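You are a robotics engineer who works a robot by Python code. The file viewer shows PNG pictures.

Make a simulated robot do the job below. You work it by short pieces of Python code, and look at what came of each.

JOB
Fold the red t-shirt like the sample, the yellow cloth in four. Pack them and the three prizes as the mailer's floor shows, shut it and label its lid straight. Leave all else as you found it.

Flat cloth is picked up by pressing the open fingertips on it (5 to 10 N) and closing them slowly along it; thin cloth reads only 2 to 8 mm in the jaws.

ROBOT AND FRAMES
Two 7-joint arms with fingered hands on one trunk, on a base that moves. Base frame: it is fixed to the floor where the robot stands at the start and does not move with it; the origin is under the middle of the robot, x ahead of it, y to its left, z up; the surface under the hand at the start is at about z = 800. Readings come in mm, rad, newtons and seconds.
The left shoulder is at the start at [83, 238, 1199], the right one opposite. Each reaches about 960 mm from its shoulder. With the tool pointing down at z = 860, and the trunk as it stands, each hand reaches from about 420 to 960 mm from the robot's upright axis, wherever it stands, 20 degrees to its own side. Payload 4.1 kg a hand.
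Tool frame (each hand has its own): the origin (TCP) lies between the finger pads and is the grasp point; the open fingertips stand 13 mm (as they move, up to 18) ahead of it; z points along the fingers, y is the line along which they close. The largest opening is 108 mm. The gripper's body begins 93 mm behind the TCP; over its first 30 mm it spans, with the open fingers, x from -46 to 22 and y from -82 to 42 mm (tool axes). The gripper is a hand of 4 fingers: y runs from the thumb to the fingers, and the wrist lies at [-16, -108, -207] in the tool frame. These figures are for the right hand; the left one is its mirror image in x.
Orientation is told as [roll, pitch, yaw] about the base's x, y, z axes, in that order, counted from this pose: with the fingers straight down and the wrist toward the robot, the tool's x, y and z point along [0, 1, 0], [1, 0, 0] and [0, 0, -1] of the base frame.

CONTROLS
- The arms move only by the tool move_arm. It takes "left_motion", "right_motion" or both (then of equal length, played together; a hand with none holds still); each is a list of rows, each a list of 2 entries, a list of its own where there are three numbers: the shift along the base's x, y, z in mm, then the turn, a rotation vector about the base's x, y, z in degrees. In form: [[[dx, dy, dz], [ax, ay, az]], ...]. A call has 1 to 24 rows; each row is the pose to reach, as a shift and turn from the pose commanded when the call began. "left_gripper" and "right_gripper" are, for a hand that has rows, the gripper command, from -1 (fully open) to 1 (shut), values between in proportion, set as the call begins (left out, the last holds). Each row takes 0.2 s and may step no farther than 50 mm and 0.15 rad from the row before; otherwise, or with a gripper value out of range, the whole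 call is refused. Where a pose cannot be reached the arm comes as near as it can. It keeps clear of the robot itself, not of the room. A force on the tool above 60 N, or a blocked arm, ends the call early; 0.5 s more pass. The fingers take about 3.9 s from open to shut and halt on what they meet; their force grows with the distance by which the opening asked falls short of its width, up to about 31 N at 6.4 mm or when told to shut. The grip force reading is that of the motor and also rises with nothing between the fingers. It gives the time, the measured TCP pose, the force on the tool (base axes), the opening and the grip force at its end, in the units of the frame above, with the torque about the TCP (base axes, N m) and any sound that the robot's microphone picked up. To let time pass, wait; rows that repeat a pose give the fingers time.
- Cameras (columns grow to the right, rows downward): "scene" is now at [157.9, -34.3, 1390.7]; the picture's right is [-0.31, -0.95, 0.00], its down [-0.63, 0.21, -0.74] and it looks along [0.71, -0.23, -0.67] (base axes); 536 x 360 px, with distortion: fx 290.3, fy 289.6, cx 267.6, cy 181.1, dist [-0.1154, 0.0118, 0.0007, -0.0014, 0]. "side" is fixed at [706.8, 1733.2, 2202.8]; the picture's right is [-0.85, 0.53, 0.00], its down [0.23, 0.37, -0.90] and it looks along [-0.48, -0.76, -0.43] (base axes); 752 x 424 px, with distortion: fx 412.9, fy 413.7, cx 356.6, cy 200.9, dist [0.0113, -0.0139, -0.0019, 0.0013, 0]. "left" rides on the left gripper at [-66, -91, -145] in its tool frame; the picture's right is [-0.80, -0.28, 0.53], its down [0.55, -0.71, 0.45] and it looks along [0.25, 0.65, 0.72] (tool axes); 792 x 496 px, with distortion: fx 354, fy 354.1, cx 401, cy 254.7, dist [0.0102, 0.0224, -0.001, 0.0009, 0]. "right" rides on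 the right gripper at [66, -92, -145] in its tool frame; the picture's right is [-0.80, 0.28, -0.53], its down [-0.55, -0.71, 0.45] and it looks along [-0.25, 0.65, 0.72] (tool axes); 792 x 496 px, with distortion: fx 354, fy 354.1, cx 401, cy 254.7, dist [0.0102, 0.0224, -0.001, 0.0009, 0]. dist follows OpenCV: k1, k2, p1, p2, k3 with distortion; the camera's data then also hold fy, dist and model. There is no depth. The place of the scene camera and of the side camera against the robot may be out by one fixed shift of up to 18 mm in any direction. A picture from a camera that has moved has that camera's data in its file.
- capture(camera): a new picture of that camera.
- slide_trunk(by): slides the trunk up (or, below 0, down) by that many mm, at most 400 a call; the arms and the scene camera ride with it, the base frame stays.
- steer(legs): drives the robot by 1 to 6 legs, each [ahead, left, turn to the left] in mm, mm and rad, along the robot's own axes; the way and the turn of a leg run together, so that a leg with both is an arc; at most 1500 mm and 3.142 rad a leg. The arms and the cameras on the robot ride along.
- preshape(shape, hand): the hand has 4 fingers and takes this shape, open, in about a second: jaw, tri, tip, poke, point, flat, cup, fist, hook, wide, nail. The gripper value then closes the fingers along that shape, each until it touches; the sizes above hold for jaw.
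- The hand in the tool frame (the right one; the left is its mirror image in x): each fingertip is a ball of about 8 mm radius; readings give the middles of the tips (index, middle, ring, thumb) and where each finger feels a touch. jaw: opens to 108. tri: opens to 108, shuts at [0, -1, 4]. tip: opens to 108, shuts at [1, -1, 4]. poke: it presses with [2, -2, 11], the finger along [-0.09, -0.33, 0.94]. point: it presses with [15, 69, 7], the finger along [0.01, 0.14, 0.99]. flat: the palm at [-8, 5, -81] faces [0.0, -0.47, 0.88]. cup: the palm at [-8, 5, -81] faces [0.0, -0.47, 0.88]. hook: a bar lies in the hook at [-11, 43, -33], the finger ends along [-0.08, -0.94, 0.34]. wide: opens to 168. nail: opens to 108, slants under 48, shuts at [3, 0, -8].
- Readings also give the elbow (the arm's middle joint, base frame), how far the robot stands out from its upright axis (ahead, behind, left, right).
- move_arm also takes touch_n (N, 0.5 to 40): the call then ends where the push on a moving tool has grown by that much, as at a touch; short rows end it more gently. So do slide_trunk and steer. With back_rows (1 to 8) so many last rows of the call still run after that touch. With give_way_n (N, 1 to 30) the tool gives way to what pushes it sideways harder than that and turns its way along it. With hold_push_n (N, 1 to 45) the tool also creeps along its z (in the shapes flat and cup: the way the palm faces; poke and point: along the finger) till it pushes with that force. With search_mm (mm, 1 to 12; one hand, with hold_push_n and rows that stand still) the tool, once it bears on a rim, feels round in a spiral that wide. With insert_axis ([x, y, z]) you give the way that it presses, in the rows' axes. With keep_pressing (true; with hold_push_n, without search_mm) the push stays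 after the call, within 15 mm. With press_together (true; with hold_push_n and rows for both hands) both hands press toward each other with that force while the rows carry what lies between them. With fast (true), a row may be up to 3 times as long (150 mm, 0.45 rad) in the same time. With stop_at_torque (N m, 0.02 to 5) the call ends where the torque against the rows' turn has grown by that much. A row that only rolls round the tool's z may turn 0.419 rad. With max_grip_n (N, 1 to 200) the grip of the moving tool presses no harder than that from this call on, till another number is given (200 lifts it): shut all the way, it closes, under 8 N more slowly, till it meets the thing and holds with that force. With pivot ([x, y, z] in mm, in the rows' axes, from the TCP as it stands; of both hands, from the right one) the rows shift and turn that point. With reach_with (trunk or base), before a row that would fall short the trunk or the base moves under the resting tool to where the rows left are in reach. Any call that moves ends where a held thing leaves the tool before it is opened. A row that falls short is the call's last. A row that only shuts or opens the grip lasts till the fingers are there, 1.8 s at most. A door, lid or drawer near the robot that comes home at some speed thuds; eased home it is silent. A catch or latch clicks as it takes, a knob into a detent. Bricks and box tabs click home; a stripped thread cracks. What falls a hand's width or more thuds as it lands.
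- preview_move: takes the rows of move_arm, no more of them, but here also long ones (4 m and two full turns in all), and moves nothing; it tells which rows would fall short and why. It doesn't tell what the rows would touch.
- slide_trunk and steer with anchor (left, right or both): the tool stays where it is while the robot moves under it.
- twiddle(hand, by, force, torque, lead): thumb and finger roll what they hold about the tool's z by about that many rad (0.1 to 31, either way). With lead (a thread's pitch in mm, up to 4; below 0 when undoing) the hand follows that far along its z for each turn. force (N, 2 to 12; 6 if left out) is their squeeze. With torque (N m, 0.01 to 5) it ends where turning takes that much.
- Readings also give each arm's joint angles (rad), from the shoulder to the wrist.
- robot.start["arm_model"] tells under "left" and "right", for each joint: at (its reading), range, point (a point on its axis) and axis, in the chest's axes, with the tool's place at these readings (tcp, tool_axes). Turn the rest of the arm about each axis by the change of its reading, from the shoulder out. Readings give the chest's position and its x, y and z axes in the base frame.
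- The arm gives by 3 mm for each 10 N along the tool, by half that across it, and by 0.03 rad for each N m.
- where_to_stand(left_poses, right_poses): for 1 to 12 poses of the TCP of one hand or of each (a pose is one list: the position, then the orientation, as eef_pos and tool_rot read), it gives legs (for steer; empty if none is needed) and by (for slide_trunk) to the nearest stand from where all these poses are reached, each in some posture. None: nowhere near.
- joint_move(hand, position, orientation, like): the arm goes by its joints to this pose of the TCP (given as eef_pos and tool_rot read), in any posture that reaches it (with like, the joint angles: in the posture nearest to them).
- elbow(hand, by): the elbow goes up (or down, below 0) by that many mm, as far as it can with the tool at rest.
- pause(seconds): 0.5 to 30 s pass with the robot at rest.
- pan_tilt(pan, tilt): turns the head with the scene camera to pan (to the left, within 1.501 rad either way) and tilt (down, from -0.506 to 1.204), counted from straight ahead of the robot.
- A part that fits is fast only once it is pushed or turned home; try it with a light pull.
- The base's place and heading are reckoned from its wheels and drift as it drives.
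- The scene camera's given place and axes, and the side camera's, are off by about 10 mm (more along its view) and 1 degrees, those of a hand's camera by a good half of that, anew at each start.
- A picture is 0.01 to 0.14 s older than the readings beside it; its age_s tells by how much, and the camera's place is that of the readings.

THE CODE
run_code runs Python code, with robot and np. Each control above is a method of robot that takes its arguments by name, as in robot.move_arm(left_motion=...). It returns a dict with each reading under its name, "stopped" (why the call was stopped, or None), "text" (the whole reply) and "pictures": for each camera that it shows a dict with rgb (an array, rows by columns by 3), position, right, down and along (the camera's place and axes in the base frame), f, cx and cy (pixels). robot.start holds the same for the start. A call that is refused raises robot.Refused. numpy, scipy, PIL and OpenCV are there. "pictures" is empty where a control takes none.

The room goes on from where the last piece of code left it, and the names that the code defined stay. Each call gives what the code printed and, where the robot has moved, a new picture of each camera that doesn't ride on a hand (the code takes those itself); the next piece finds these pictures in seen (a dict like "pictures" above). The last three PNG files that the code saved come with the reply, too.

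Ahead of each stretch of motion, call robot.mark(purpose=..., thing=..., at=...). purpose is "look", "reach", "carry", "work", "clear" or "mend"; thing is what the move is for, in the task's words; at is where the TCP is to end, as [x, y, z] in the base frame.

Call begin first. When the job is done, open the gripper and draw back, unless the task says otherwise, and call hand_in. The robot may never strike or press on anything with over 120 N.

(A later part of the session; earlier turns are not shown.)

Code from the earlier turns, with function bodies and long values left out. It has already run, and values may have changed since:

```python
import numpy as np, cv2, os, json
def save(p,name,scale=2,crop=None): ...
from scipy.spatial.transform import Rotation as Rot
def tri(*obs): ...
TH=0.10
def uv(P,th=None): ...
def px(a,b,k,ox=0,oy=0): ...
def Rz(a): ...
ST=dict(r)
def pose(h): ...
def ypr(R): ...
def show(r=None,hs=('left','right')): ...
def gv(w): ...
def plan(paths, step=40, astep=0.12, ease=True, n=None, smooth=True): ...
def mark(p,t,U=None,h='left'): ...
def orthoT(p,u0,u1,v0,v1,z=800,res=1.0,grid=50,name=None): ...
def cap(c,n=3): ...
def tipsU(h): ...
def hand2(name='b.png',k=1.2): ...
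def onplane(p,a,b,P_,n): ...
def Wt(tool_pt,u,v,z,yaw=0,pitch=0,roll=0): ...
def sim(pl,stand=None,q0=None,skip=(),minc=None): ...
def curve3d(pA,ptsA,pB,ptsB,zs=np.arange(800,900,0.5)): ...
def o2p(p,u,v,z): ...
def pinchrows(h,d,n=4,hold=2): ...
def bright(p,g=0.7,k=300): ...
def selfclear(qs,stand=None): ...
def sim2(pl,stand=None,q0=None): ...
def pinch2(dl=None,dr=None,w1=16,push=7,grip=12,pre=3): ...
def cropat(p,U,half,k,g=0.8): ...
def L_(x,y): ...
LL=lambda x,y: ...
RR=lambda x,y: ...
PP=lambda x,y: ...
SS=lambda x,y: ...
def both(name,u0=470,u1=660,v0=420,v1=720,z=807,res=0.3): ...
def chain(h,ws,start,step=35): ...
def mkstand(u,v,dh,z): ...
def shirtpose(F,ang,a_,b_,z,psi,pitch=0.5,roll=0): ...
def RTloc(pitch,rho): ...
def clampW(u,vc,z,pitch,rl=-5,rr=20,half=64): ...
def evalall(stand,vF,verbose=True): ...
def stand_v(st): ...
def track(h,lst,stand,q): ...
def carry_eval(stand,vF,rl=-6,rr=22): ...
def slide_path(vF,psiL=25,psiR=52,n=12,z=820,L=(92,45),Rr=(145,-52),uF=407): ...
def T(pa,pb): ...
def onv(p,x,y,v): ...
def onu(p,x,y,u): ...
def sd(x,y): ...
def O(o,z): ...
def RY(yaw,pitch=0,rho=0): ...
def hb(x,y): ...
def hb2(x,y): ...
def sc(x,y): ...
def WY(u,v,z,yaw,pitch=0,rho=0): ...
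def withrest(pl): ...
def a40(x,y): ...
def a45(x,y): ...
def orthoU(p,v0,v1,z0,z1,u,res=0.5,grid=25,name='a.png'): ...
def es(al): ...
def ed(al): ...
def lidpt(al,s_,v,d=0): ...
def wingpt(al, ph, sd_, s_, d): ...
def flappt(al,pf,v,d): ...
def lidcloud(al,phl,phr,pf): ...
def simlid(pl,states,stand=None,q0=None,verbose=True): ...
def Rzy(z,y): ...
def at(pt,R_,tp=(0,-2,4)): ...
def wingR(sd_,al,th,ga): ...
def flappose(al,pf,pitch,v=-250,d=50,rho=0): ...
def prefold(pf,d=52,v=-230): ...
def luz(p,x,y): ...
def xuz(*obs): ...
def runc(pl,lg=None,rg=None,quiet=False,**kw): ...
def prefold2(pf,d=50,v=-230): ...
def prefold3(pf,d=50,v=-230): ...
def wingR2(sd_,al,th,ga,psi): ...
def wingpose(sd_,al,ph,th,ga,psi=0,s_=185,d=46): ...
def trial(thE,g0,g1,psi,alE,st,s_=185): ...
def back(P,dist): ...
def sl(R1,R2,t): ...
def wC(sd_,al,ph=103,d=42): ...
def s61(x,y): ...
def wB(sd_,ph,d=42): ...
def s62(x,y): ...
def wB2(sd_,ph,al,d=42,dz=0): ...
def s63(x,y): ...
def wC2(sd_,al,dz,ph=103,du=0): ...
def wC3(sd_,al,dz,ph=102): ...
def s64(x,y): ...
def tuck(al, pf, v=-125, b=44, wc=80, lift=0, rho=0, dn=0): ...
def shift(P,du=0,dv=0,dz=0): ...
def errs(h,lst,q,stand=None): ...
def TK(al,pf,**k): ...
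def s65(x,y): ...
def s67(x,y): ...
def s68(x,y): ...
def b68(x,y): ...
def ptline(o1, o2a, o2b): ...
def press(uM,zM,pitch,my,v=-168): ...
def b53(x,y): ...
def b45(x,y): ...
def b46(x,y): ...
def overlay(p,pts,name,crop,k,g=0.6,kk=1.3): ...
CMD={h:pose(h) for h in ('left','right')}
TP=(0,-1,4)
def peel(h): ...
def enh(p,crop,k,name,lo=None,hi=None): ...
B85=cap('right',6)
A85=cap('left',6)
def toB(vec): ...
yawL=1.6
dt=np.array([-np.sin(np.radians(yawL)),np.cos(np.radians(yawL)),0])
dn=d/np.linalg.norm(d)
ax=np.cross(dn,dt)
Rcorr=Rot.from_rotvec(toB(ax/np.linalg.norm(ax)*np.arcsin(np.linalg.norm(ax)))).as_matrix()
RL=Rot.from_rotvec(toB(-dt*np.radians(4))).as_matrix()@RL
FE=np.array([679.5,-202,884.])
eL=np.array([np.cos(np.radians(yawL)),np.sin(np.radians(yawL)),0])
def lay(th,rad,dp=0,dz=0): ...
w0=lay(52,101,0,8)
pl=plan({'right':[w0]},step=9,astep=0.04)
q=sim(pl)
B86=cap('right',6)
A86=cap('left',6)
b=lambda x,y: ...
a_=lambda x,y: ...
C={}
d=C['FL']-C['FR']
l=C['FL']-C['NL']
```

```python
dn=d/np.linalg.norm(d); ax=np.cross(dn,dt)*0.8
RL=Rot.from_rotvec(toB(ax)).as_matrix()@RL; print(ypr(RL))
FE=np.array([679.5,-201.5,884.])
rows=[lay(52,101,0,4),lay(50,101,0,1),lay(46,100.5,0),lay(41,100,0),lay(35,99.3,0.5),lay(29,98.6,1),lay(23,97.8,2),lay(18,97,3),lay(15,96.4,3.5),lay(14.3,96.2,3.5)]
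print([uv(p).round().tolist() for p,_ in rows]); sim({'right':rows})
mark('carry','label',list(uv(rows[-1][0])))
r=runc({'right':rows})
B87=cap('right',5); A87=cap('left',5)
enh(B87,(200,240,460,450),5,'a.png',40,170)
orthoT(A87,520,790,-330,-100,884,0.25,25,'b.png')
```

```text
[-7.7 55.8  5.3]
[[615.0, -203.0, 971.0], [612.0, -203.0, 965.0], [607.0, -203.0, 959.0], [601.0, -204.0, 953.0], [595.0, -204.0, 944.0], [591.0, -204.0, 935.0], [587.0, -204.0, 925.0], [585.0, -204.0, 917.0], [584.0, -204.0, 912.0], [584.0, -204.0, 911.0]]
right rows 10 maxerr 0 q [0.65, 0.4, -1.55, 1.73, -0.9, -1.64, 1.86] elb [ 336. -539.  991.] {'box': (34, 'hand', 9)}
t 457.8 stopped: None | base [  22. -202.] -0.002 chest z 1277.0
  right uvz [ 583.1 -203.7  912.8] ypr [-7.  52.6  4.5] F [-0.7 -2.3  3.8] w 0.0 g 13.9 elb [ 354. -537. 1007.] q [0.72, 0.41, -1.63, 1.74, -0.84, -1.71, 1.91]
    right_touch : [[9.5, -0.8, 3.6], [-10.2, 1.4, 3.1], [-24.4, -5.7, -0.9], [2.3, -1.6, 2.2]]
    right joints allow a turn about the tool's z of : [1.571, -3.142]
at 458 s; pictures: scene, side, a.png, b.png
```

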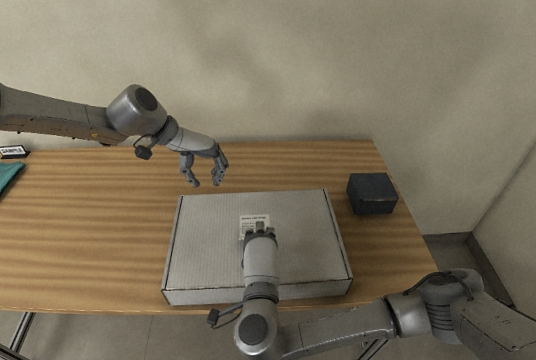

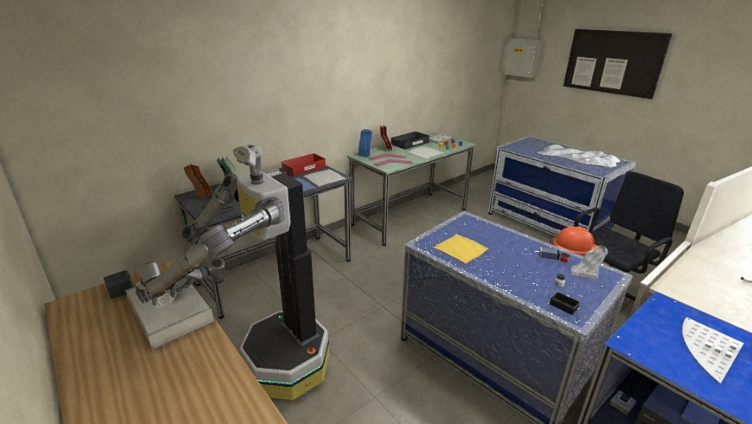

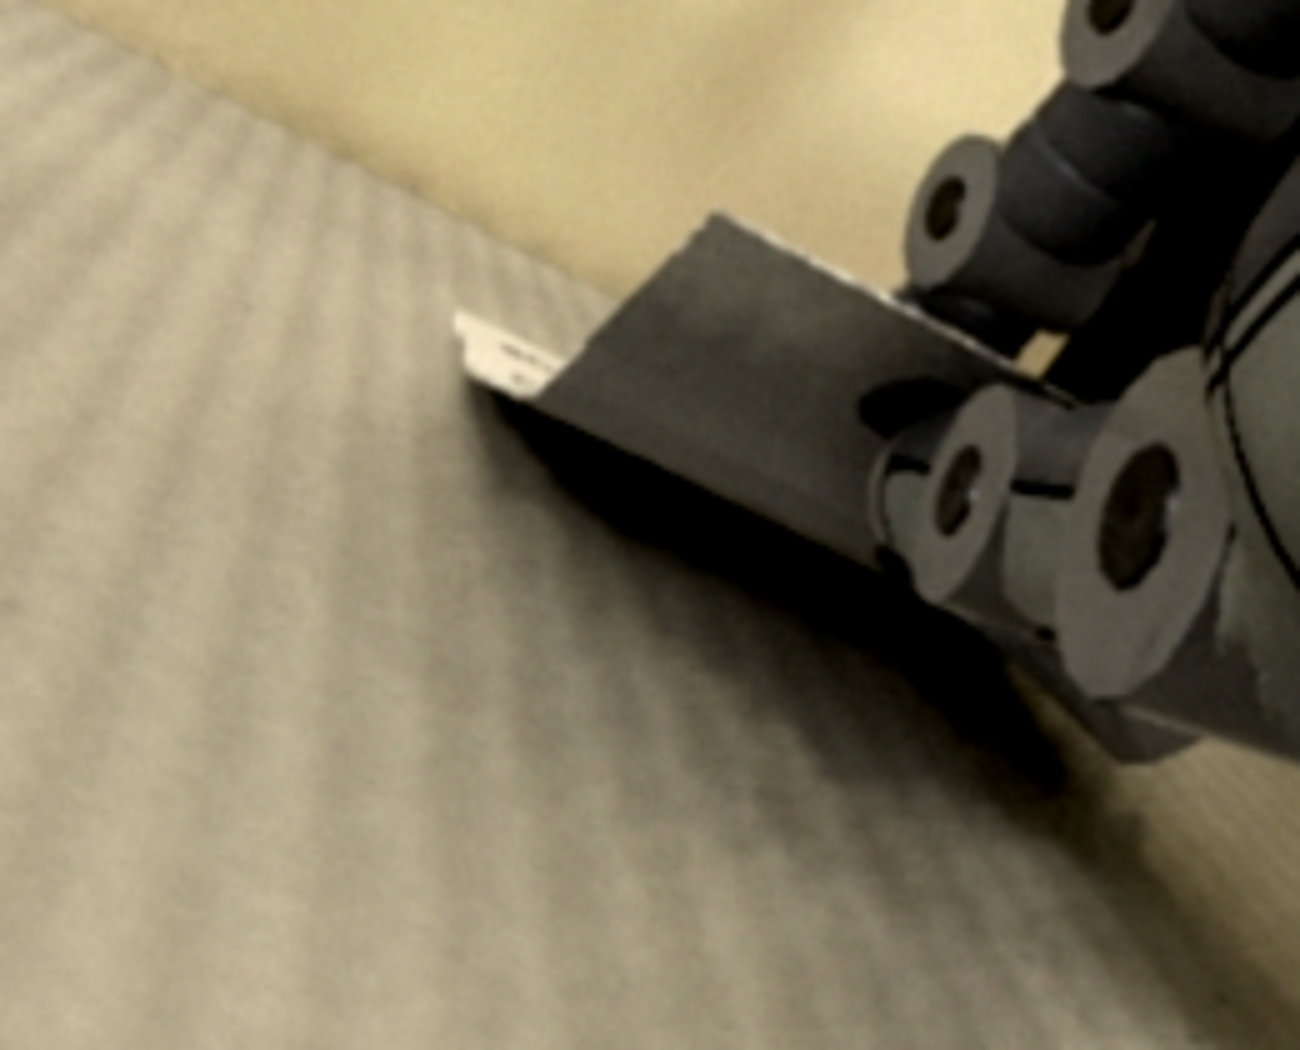

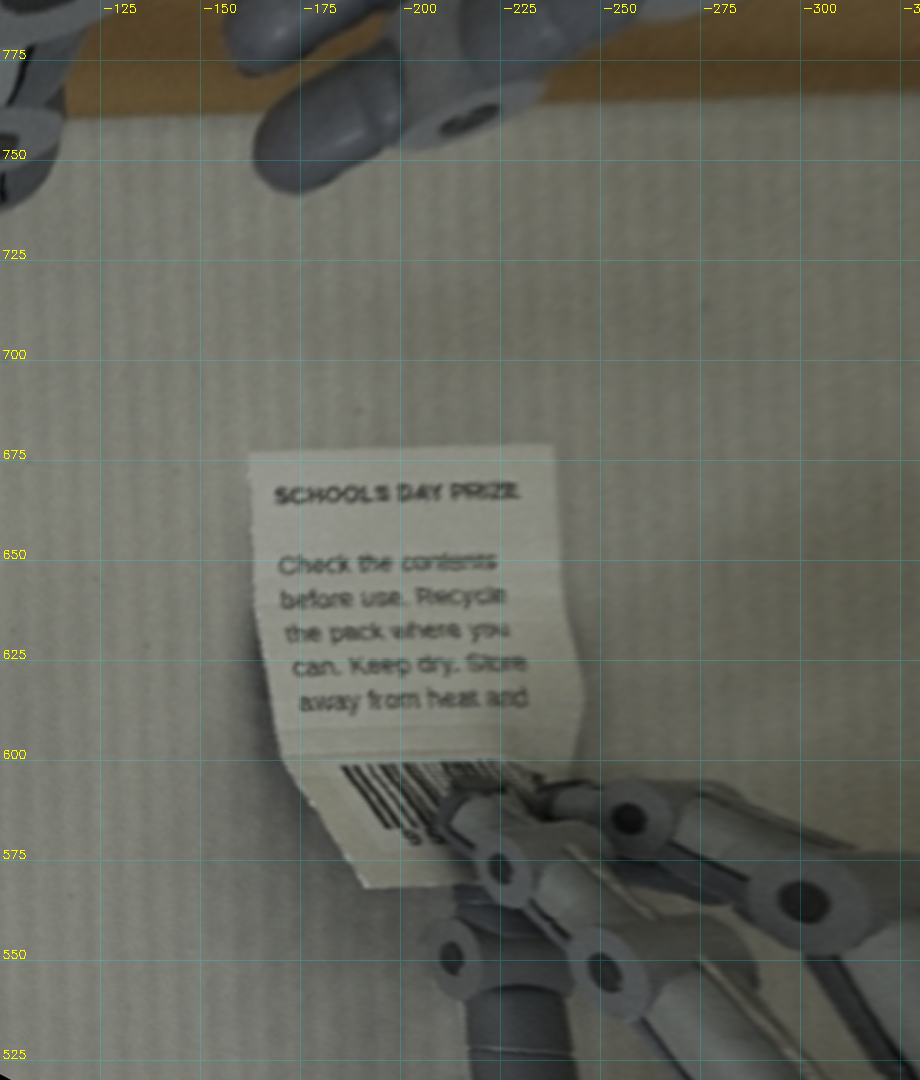

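```python
YL=-88.4
def LP(u,z): return WY(u,-200.3+(u-678)*np.tan(np.radians(1.7)),z,YL,0,-2.8)
pl=plan({'left':[WY(672,-150,960,-82,0,-1),LP(646,922),LP(645,900)]},step=26)
q=sim(pl,skip=('box',)); sim2(withrest(pl))
mark('reach','label',list(uv(LP(645,900)[0])))
r=runc(pl); print(tipsU('left'),tipsU('right'))
mark('work','label',list(uv(LP(645,894)[0])))
r=runc({'left':[CMD['left']]*6},hold_push_n=10,keep_pressing=True)
print(tipsU('left')); show()
B88=cap('right',4); A88=cap('left',4)
enh(B88,(160,200,460,450),4,'a.png',20,170); save(A88,'b.png',1.6)
```

```text
left rows 8 maxerr 0 q [1.45, 0.61, -1.97, 1.26, -0.44, 0.57, 1.78] elb [ 483.  134. 1270.] {}
self (62, 'hand', 'hand', 7)
t 459.9 stopped: None | base [  22. -202.] -0.002 chest z 1277.0
  left uvz [ 644.1 -201.7  900.9] ypr [-88.5   0.   -2.8] F [-0.1  1.7  1.6] w 31.0 g 0.0 elb [ 482.  130. 1283.] q [1.49, 0.62, -2.03, 1.3, -0.36, 0.53, 1.72]
    right_touch : [[10.3, -1.4, 3.3], [-9.7, 0.5, 3.1], [-25.0, -6.3, -0.8], [2.3, -2.2, 2.9]]
    left joints allow a turn about the tool's z of : [1.396, -2.094]
[[636.2, -223.8, 897.4], [653.6, -224.5, 896.4], [672.6, -223.8, 897.4], [644.6, -179.0, 897.0]] [[590.0, -193.6, 913.9], [588.5, -214.0, 915.4], [580.3, -231.7, 911.9], [581.1, -202.2, 905.5]]
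t 461.6 stopped: None | base [  22. -202.] -0.002 chest z 1276.9
  left uvz [ 644.  -201.5  894.5] ypr [-88.4   0.3  -2.9] F [1.9 0.9 8. ] w 31.0 g 0.0 elb [ 482.  130. 1277.] q [1.48, 0.61, -2.03, 1.29, -0.35, 0.53, 1.71]
    left_mean force : [1.67, 1.17, 5.35]
    left_still pressing with : 10
    left_touch : [[-13.1, 22.5, 12.8], None, None, None]
    right_mean force : [0.46, -0.92, 0.72]
    right_touch : [[7.7, -0.9, 2.9], [-9.6, 0.1, 2.0], [-24.2, -5.7, -0.3], [2.5, -1.1, 2.7]]
    left joints allow a turn about the tool's z of : [1.396, -2.269]
[[636.1, -223.4, 890.3], [653.5, -224.3, 890.1], [672.6, -223.5, 891.1], [644.5, -178.8, 890.5]]
t 461.6 stopped: None | base [  22. -202.] -0.002 chest z 1276.9
  left uvz [ 644.  -201.5  894.5] ypr [-88.4   0.3  -2.9] F [1.9 0.9 8. ] w 31.0 g 0.0 elb [ 482.  130. 1277.] q [1.48, 0.61, -2.03, 1.29, -0.35, 0.53, 1.71]
  right uvz [ 583.2 -203.9  911.1] ypr [-6.9 52.5  4.4] F [ 0.7 -1.1 -0.9] w 0.2 g 14.2 elb [ 354. -537. 1007.] q [0.72, 0.41, -1.63, 1.74, -0.84, -1.71, 1.91]
    left_mean force : [1.67, 1.17, 5.35]
    left_still pressing with : 10
    left_touch : [[-13.1, 22.5, 12.8], None, None, None]
    right_mean force : [0.46, -0.92, 0.72]
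    right_touch : [[7.7, -0.9, 2.9], [-9.6, 0.1, 2.0], [-24.2, -5.7, -0.3], [2.5, -1.1, 2.7]]
    left joints allow a turn about the tool's z of : [1.396, -2.269]
at 462 s; pictures: scene, side, a.png, b.png
```

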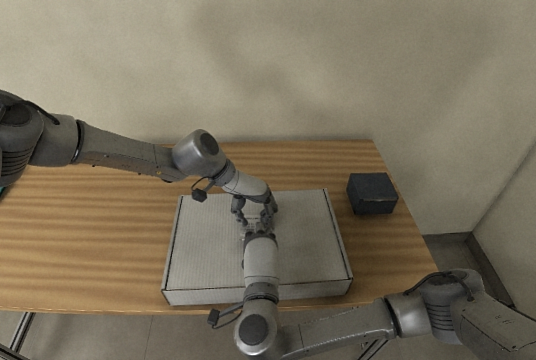

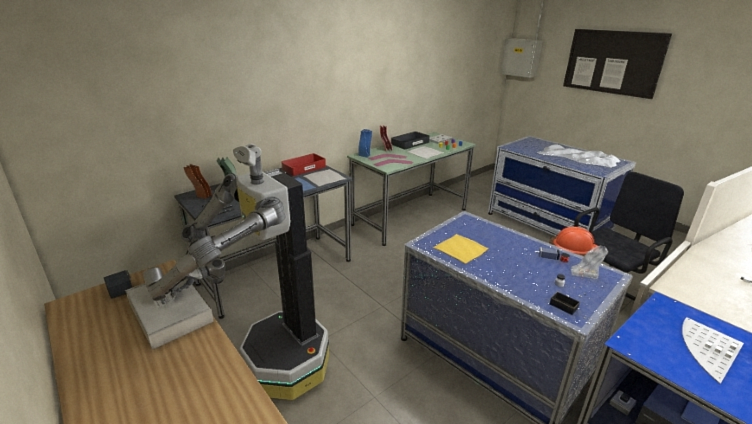

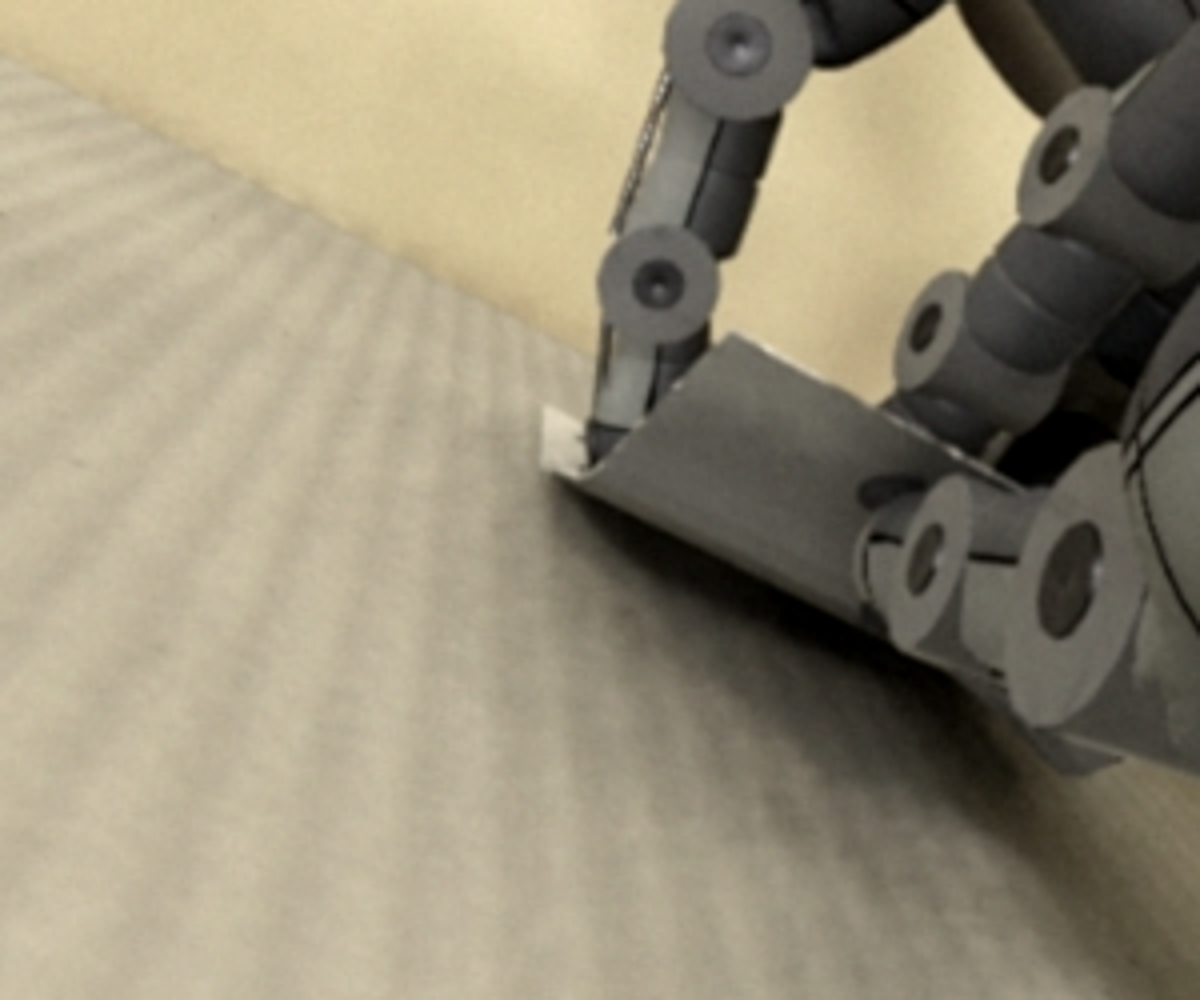

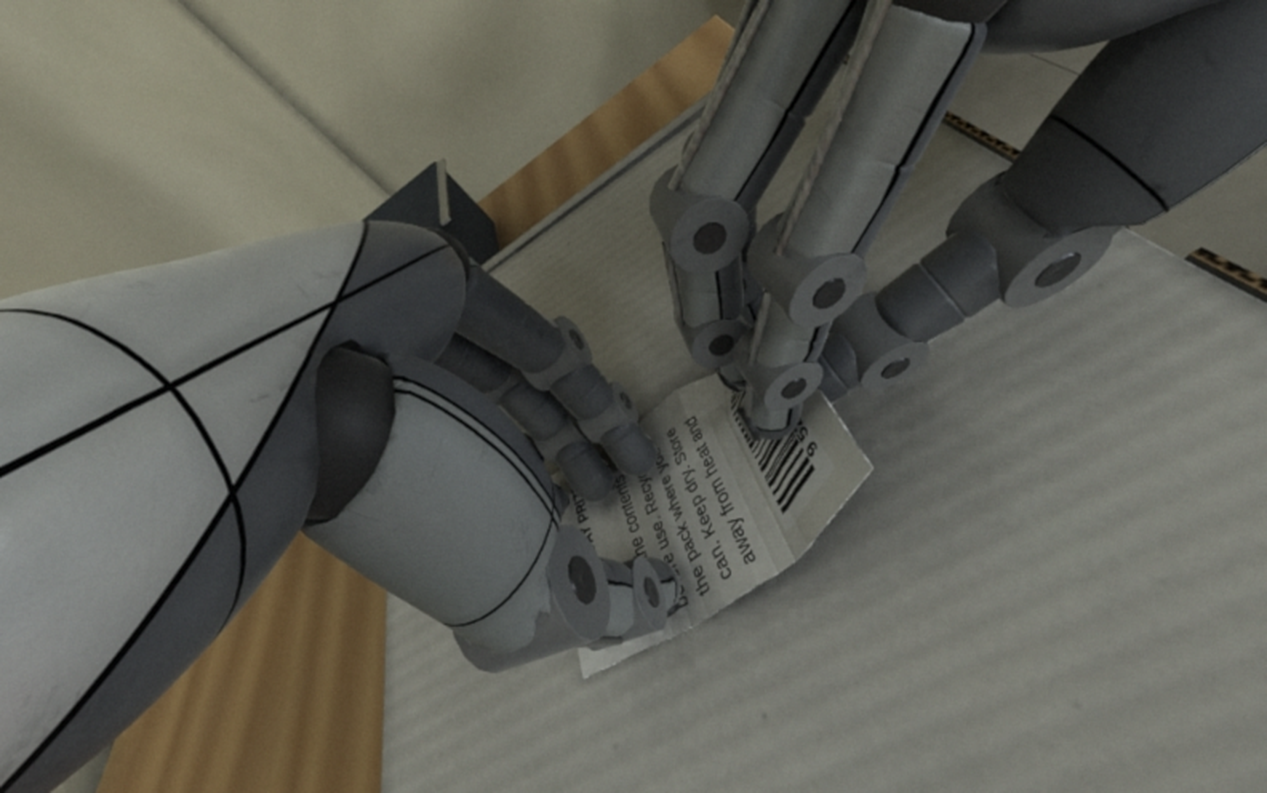

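```python
c0=CMD['right']
rows=[shift(c0,0,0,1),shift(c0,-1,0,2.5),shift(c0,-4,0,4),shift(c0,-11,0,5),shift(c0,-22,-0.5,6),shift(c0,-36,-1,8),shift(c0,-52,-4,14)]
tail=chain('right',[WY(512,-240,955,-5,45,3),WY(500,-330,985,-2,36,1),WY(500,-420,1000,0,28,0),WY(500,-460,1000,0,25,0)],rows[-1],step=40)
pl={'right':rows+tail}; print(len(pl['right']))
q=sim(pl); sim2(withrest(pl))
mark('clear','label',[500,-460,1000])
r=runc(pl,rg=gv(18))
show(None,('left',))
A89=cap('left',4); P89=cap('scene',4)
save(A89,'a.png',1.6); save(P89,'b.png',6,(150,130,380,320))
```

```text
16
right rows 16 maxerr 47 q [0.25, 1.19, -0.98, 2.48, -0.3, -1.31, 1.49] elb [ 177. -784. 1124.] {'box': (35, 'hand', 0)}
self (60, 'hand', 'hand', 0)
t 465.8 stopped: None | base [  22. -202.] -0.002 chest z 1276.1
  right uvz [ 500.6 -404.4  996.7] ypr [-0.1 29.7  0.1] F [ 0.5 -1.2  1. ] w 20.7 g 0.1 elb [ 100. -602.  927.] q [-0.04, 0.48, -0.64, 2.52, -0.45, -1.33, 0.78]
    left_still pressing with : 10
    left_touch : [None, [13.9, 22.0, 12.7], None, [-1.2, -26.2, 12.9]]
    right hand out of reach, approached as far as the arm can : row 15 (row 15: joint 4 at its end (1 is at the shoulder); short by 17.0 mm and 0.035 rad)
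    right joints allow a turn about the tool's z of : [1.047, 0.0]
t 465.8 stopped: None | base [  22. -202.] -0.002 chest z 1276.1
  left uvz [ 644.4 -202.2  893.2] ypr [-88.4  -0.1  -2.7] F [ 0.3  1.7 11.3] w 27.9 g 0.0 elb [ 483.  128. 1276.] q [1.48, 0.61, -2.03, 1.28, -0.35, 0.53, 1.71]
    left_still pressing with : 10
    left_touch : [None, [13.9, 22.0, 12.7], None, [-1.2, -26.2, 12.9]]
    right hand out of reach, approached as far as the arm can : row 15 (row 15: joint 4 at its end (1 is at the shoulder); short by 17.0 mm and 0.035 rad)
    right joints allow a turn about the tool's z of : [1.047, 0.0]
at 466 s; pictures: scene, side, a.png, b.png
```

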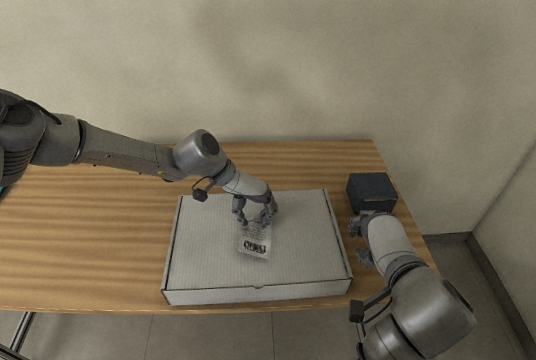

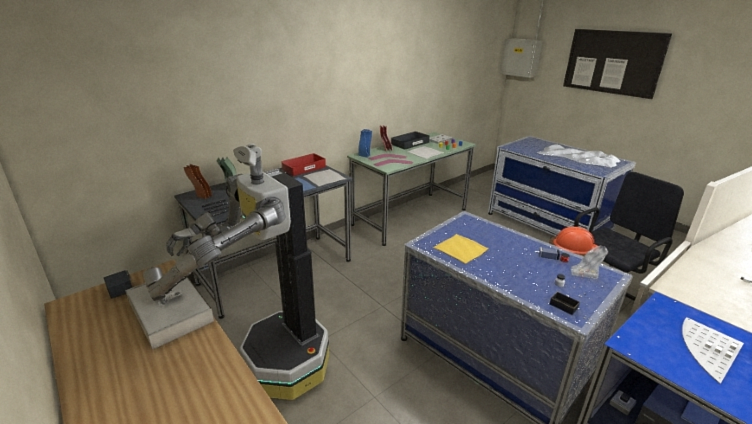

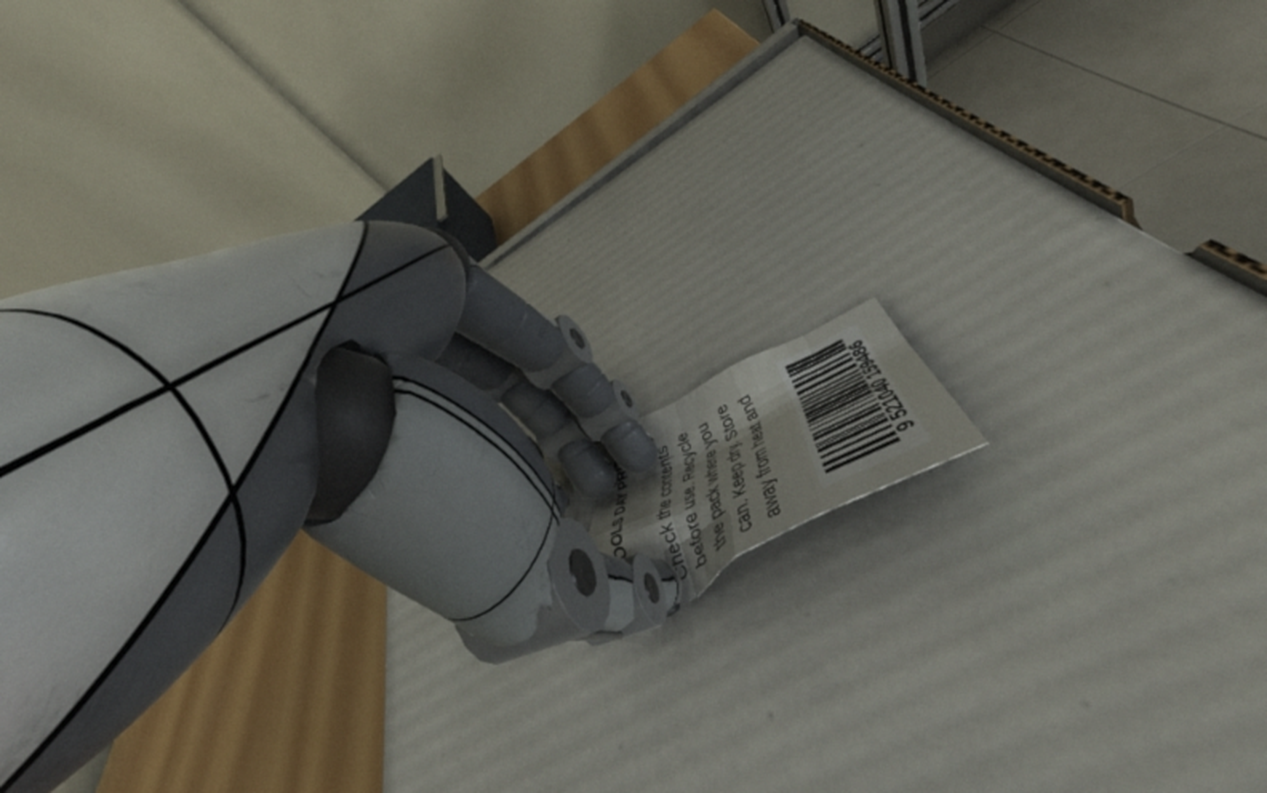

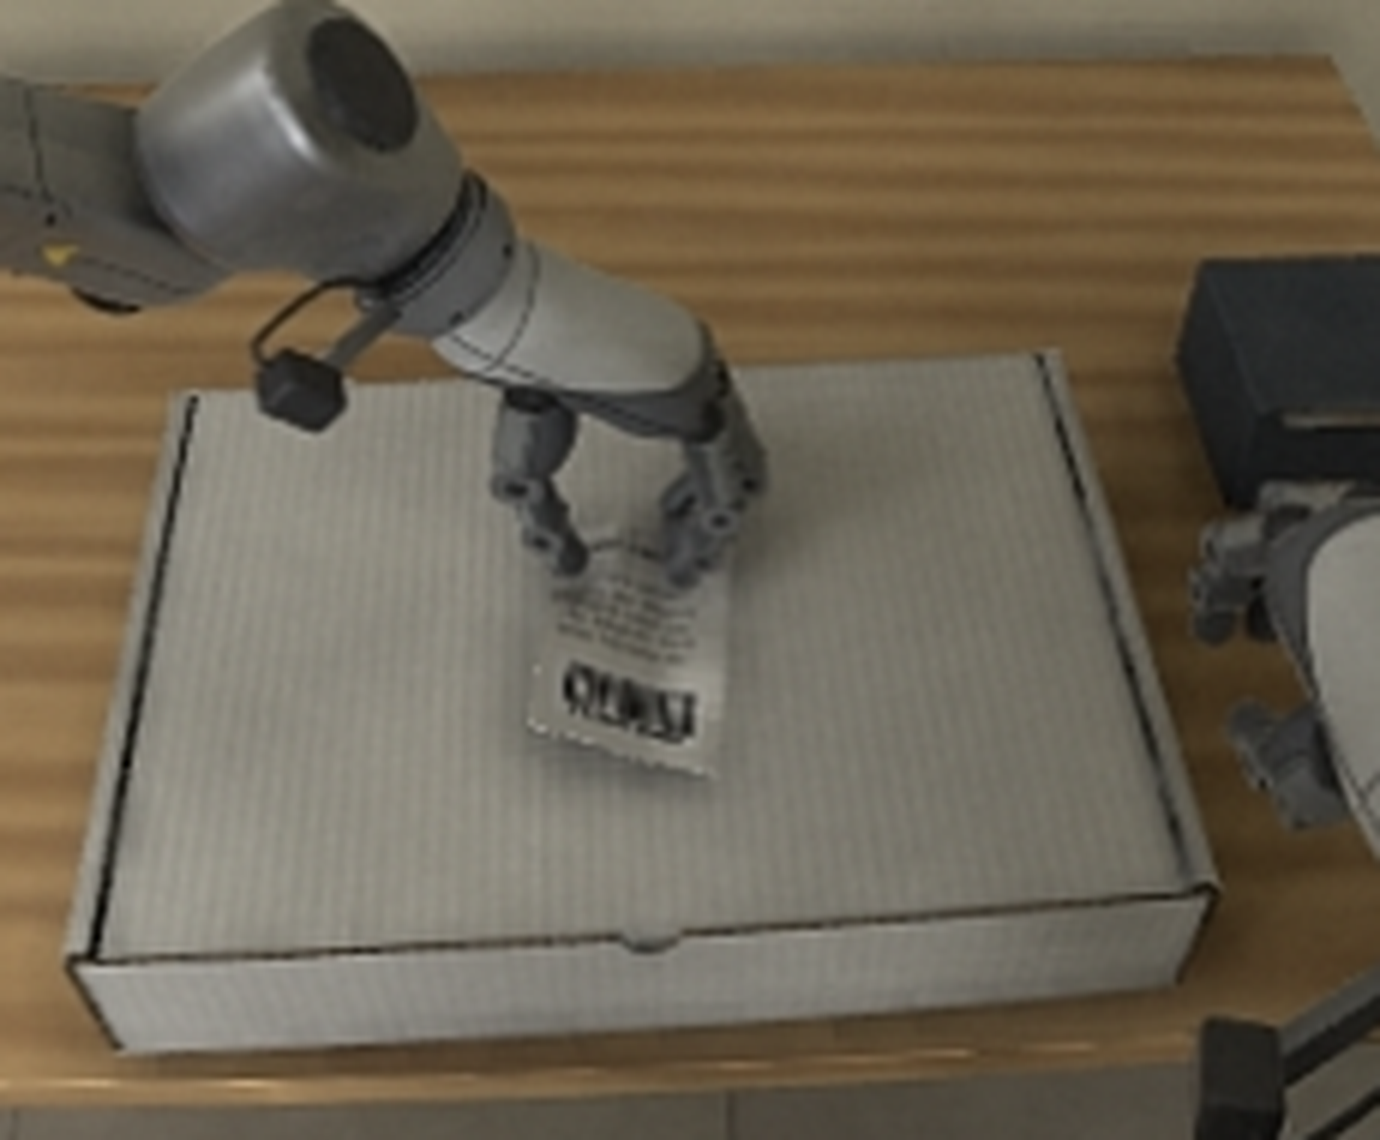

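```python
A89=cap('left',6); P89=cap('scene',6); B89=cap('right',6)
orthoT(A89,520,720,-290,-120,881,0.18,25,'a.png')
enh(P89,(222,200,287,272),16,'b.png',20,175)
save(B89,'c.png',1.6)
print(tipsU('left'),ST['left_fingertips'])
```

```text
[[635.5, -225.1, 890.6], [652.9, -226.3, 888.6], [673.0, -224.3, 889.7], [644.4, -179.0, 889.0]] [[-9.4, 22.6, 3.0], [8.0, 24.3, 4.2], [28.1, 22.8, 2.1], [0.8, -23.2, 4.2]]
at 466 s; pictures: a.png, b.png, c.png
```

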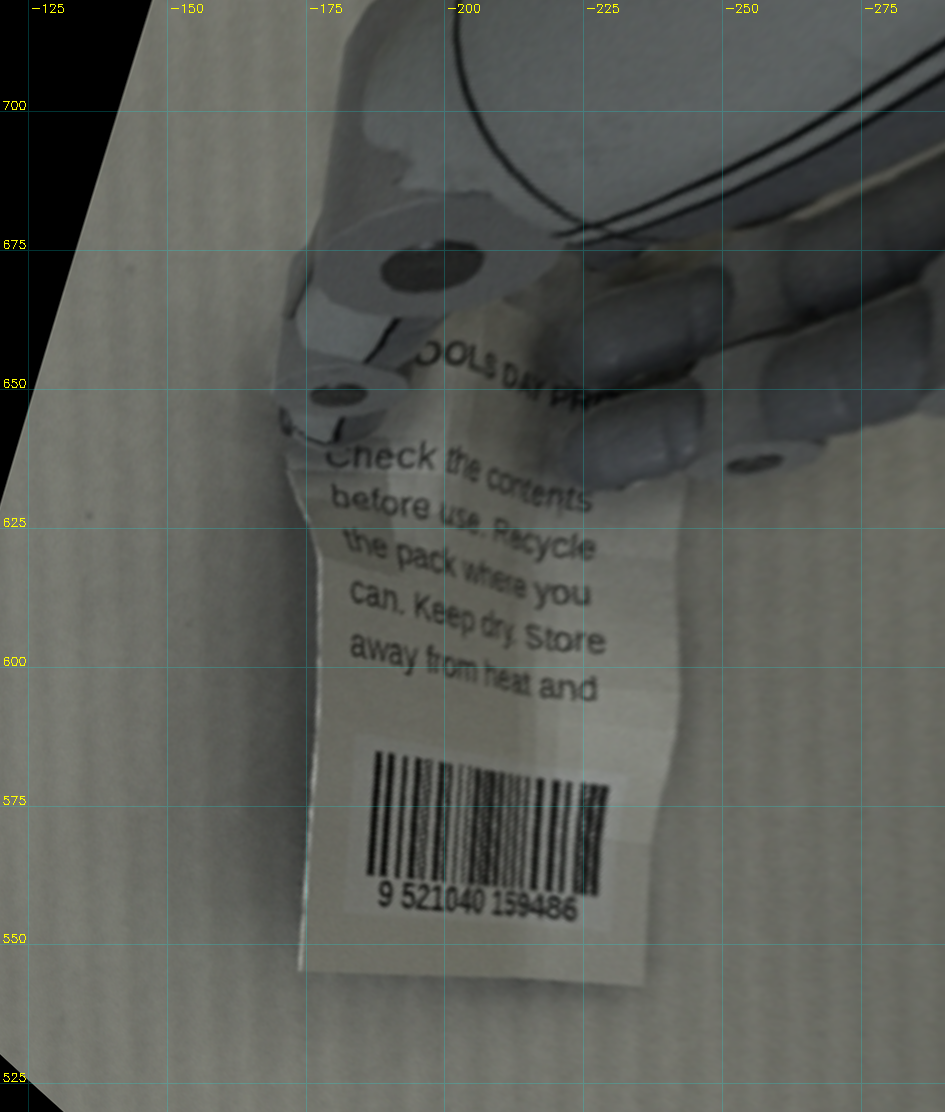

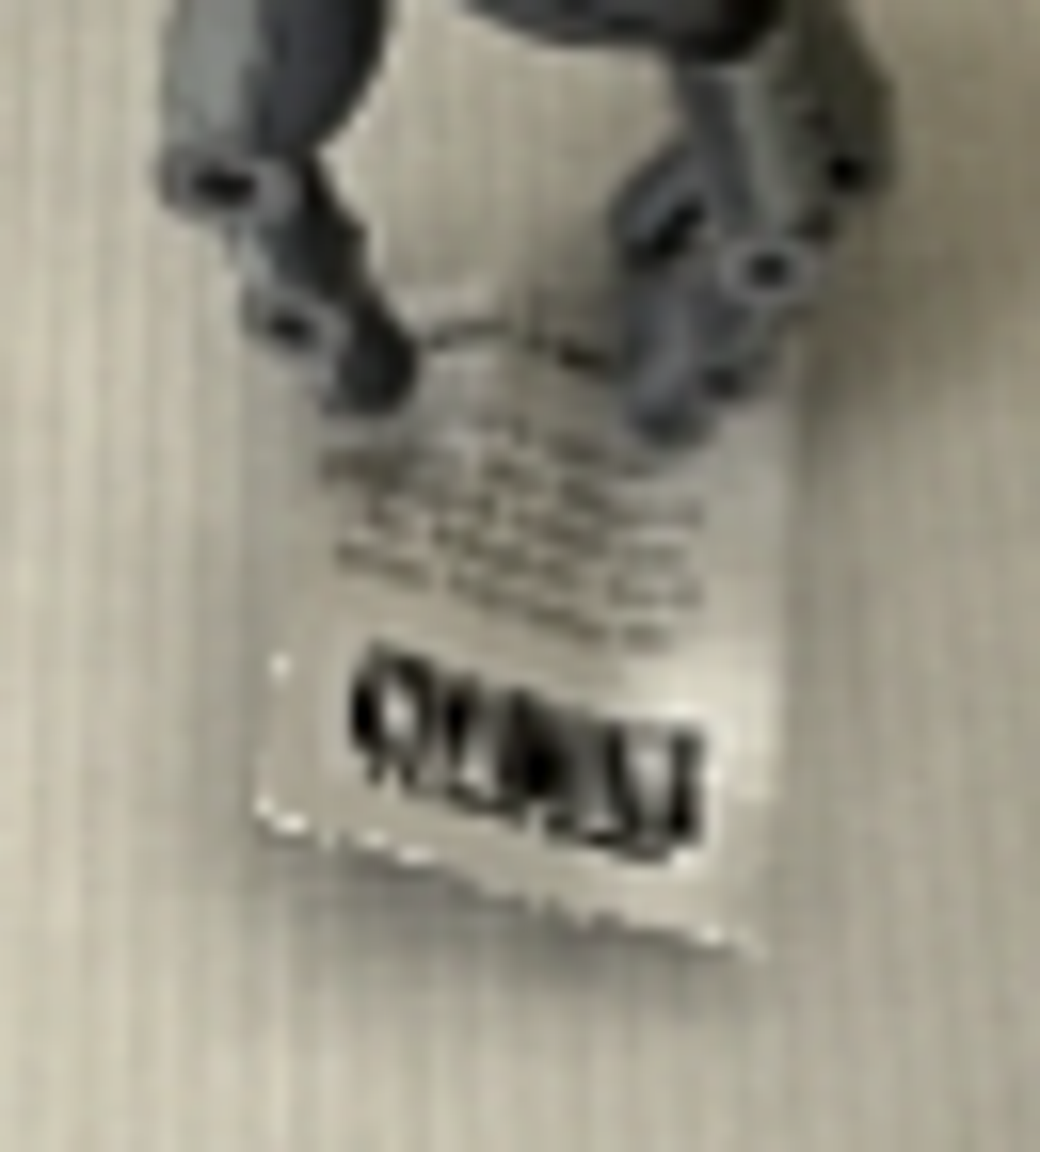

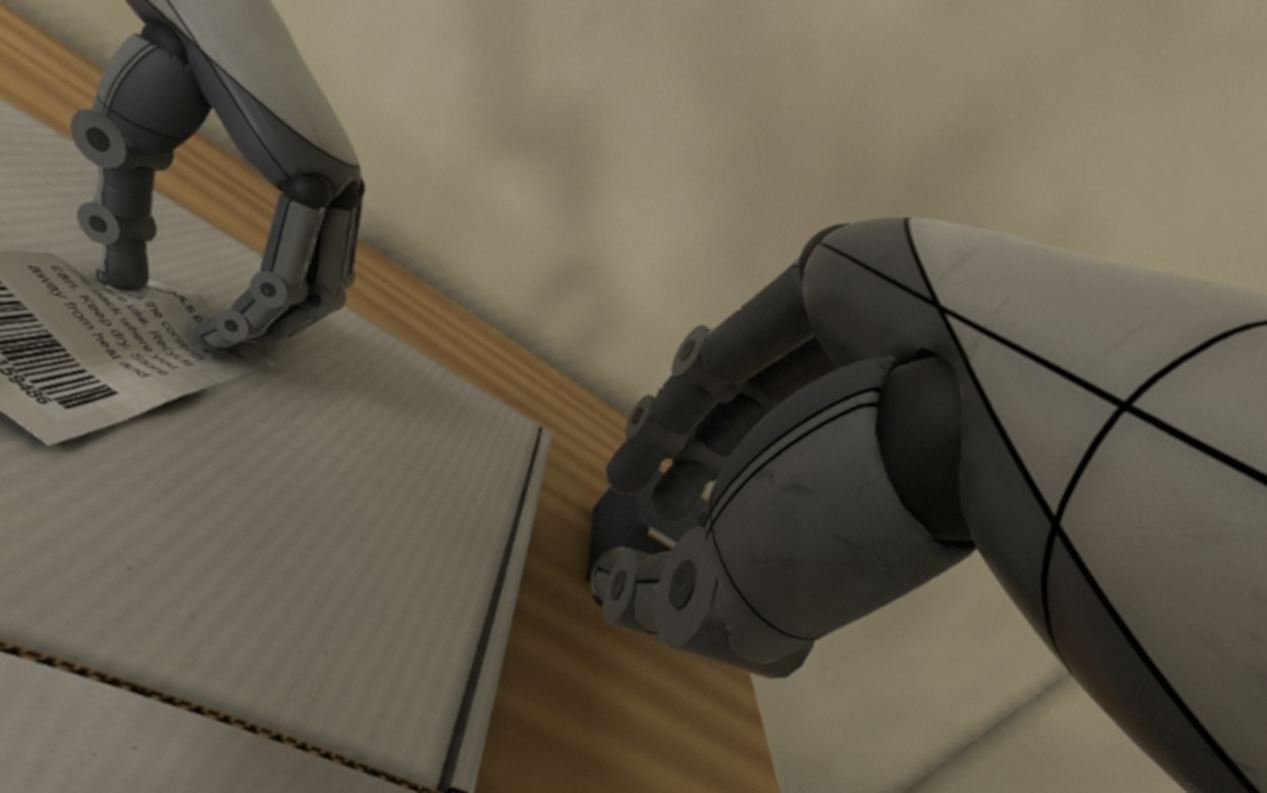

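```python
enh(A89,(340,170,630,400),5,'a.png',15,140)
enh(B89,(0,130,200,300),7,'b.png',15,150)
```

```text
at 466 s; pictures: a.png, b.png
```

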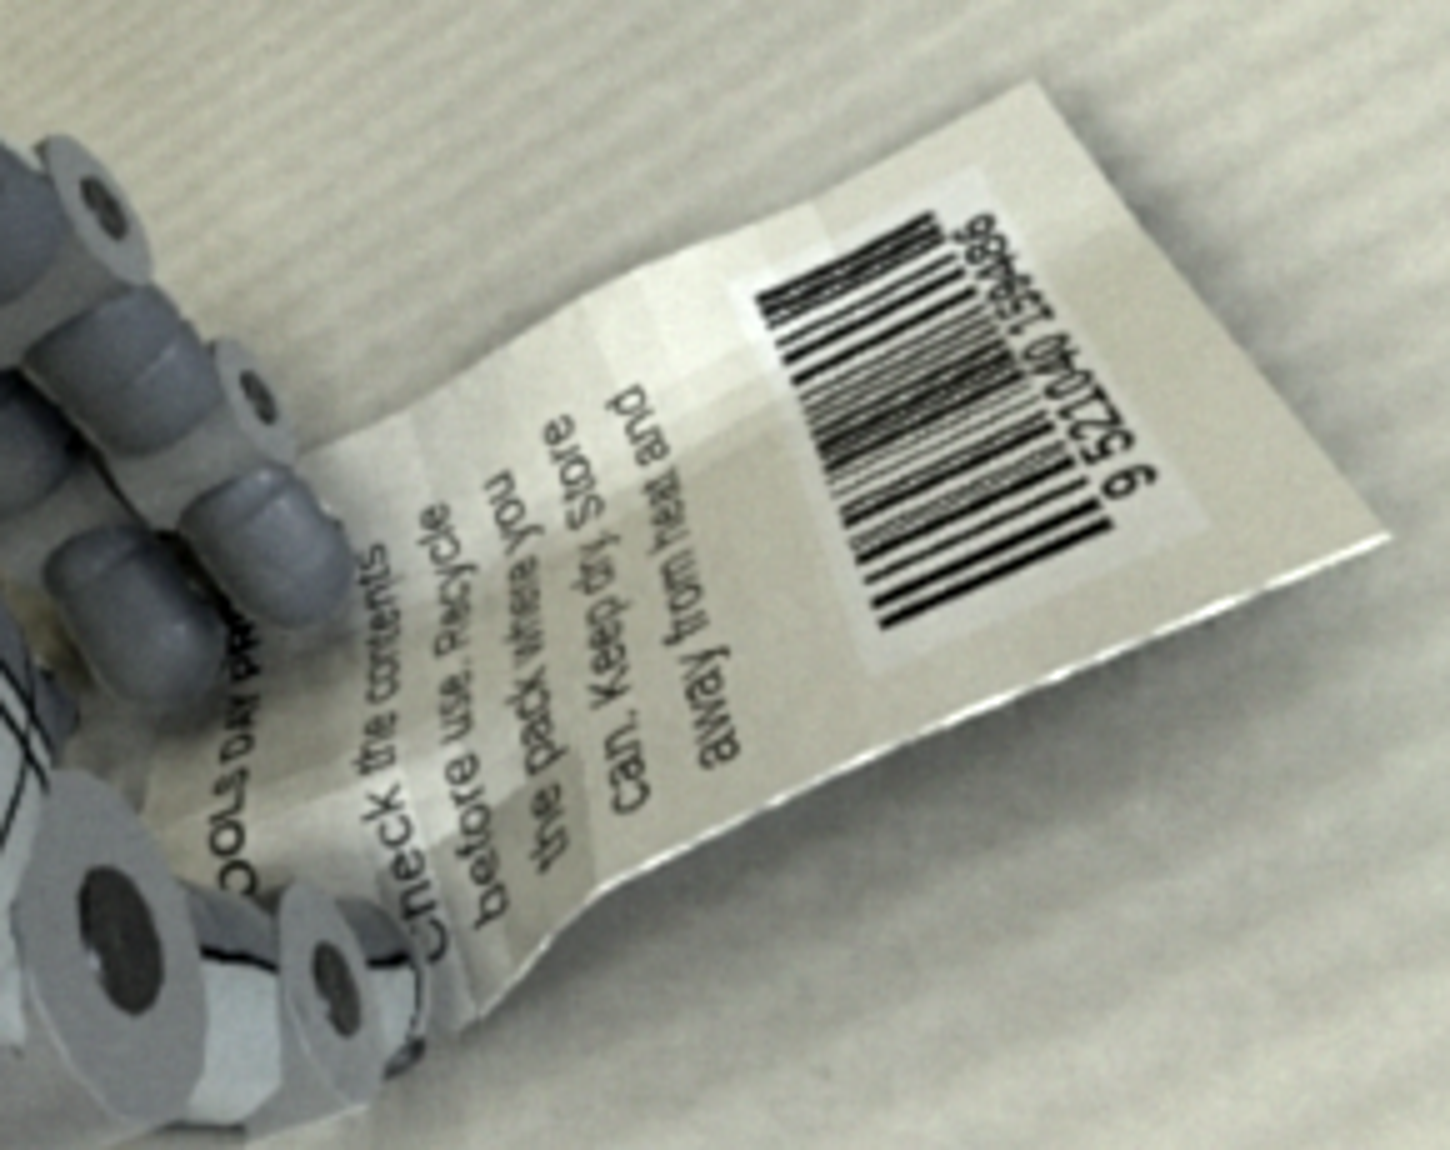

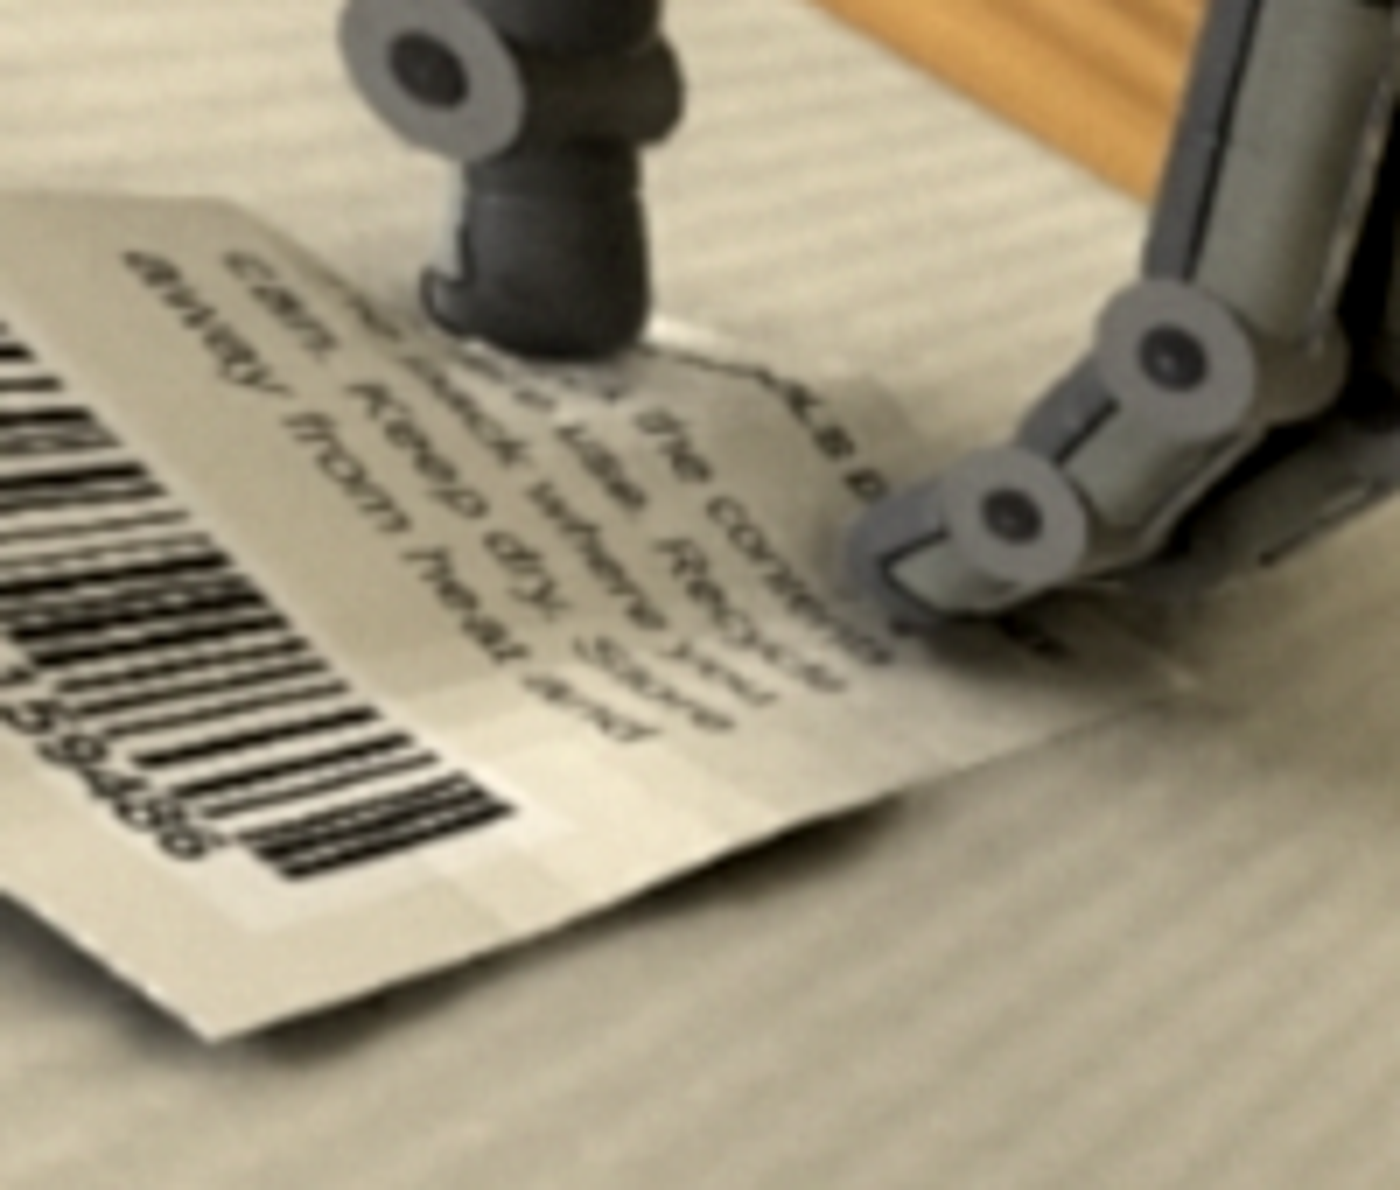

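```python
a_=lambda x,y:(A89,)+px(x,y,5,340,170)
b=lambda x,y:(B89,)+px(x,y,7,0,130)
p_=lambda x,y:(P89,)+px(x,y,16,222,200)
for n,obs in (('NR',(a_(1032,79),b(213,1043))),('bar top R',(a_(754,295),b(515,810))),('bar bot R',(a_(931,209),b(293,882))),
              ('d of and',(a_(628,391),b(648,735))),('a of away',(a_(725,764),b(140,258))),('c of can',(a_(634,806),b(240,262))),
              ('s contents',(a_(375,548),b(880,658))),('t of the contents',(a_(380,757),b(648,408))),
              ('NL',(a_(1392,537),p_(255,812))),('NRs',(a_(1032,79),p_(768,955)))):
    X,e=tri(*obs); print(n,uv(X),e)
```

```text
NR [ 542.3 -235.1  881.1] [0.6, 0.6]
bar top R [ 578.2 -227.7  882.9] [0.5, 0.5]
bar bot R [ 558.7 -225.8  882.9] [0.3, 0.3]
d of and [ 595.2 -225.6  882.8] [0.0, 0.0]
a of away [ 600.9 -173.8  899.8] [0.2, 0.2]
c of can [ 609.6 -174.8  898.5] [0.3, 0.3]
s contents [ 628.9 -226.2  879.9] [0.6, 0.6]
t of the contents [ 632.7 -195.5  890.7] [0.5, 0.5]
NL [ 551.4 -164.4  906.1] [1.3, 1.3]
NRs [ 542.5 -237.1  879.7] [0.4, 0.4]
at 466 s; pictures: none, as the robot has not moved
```

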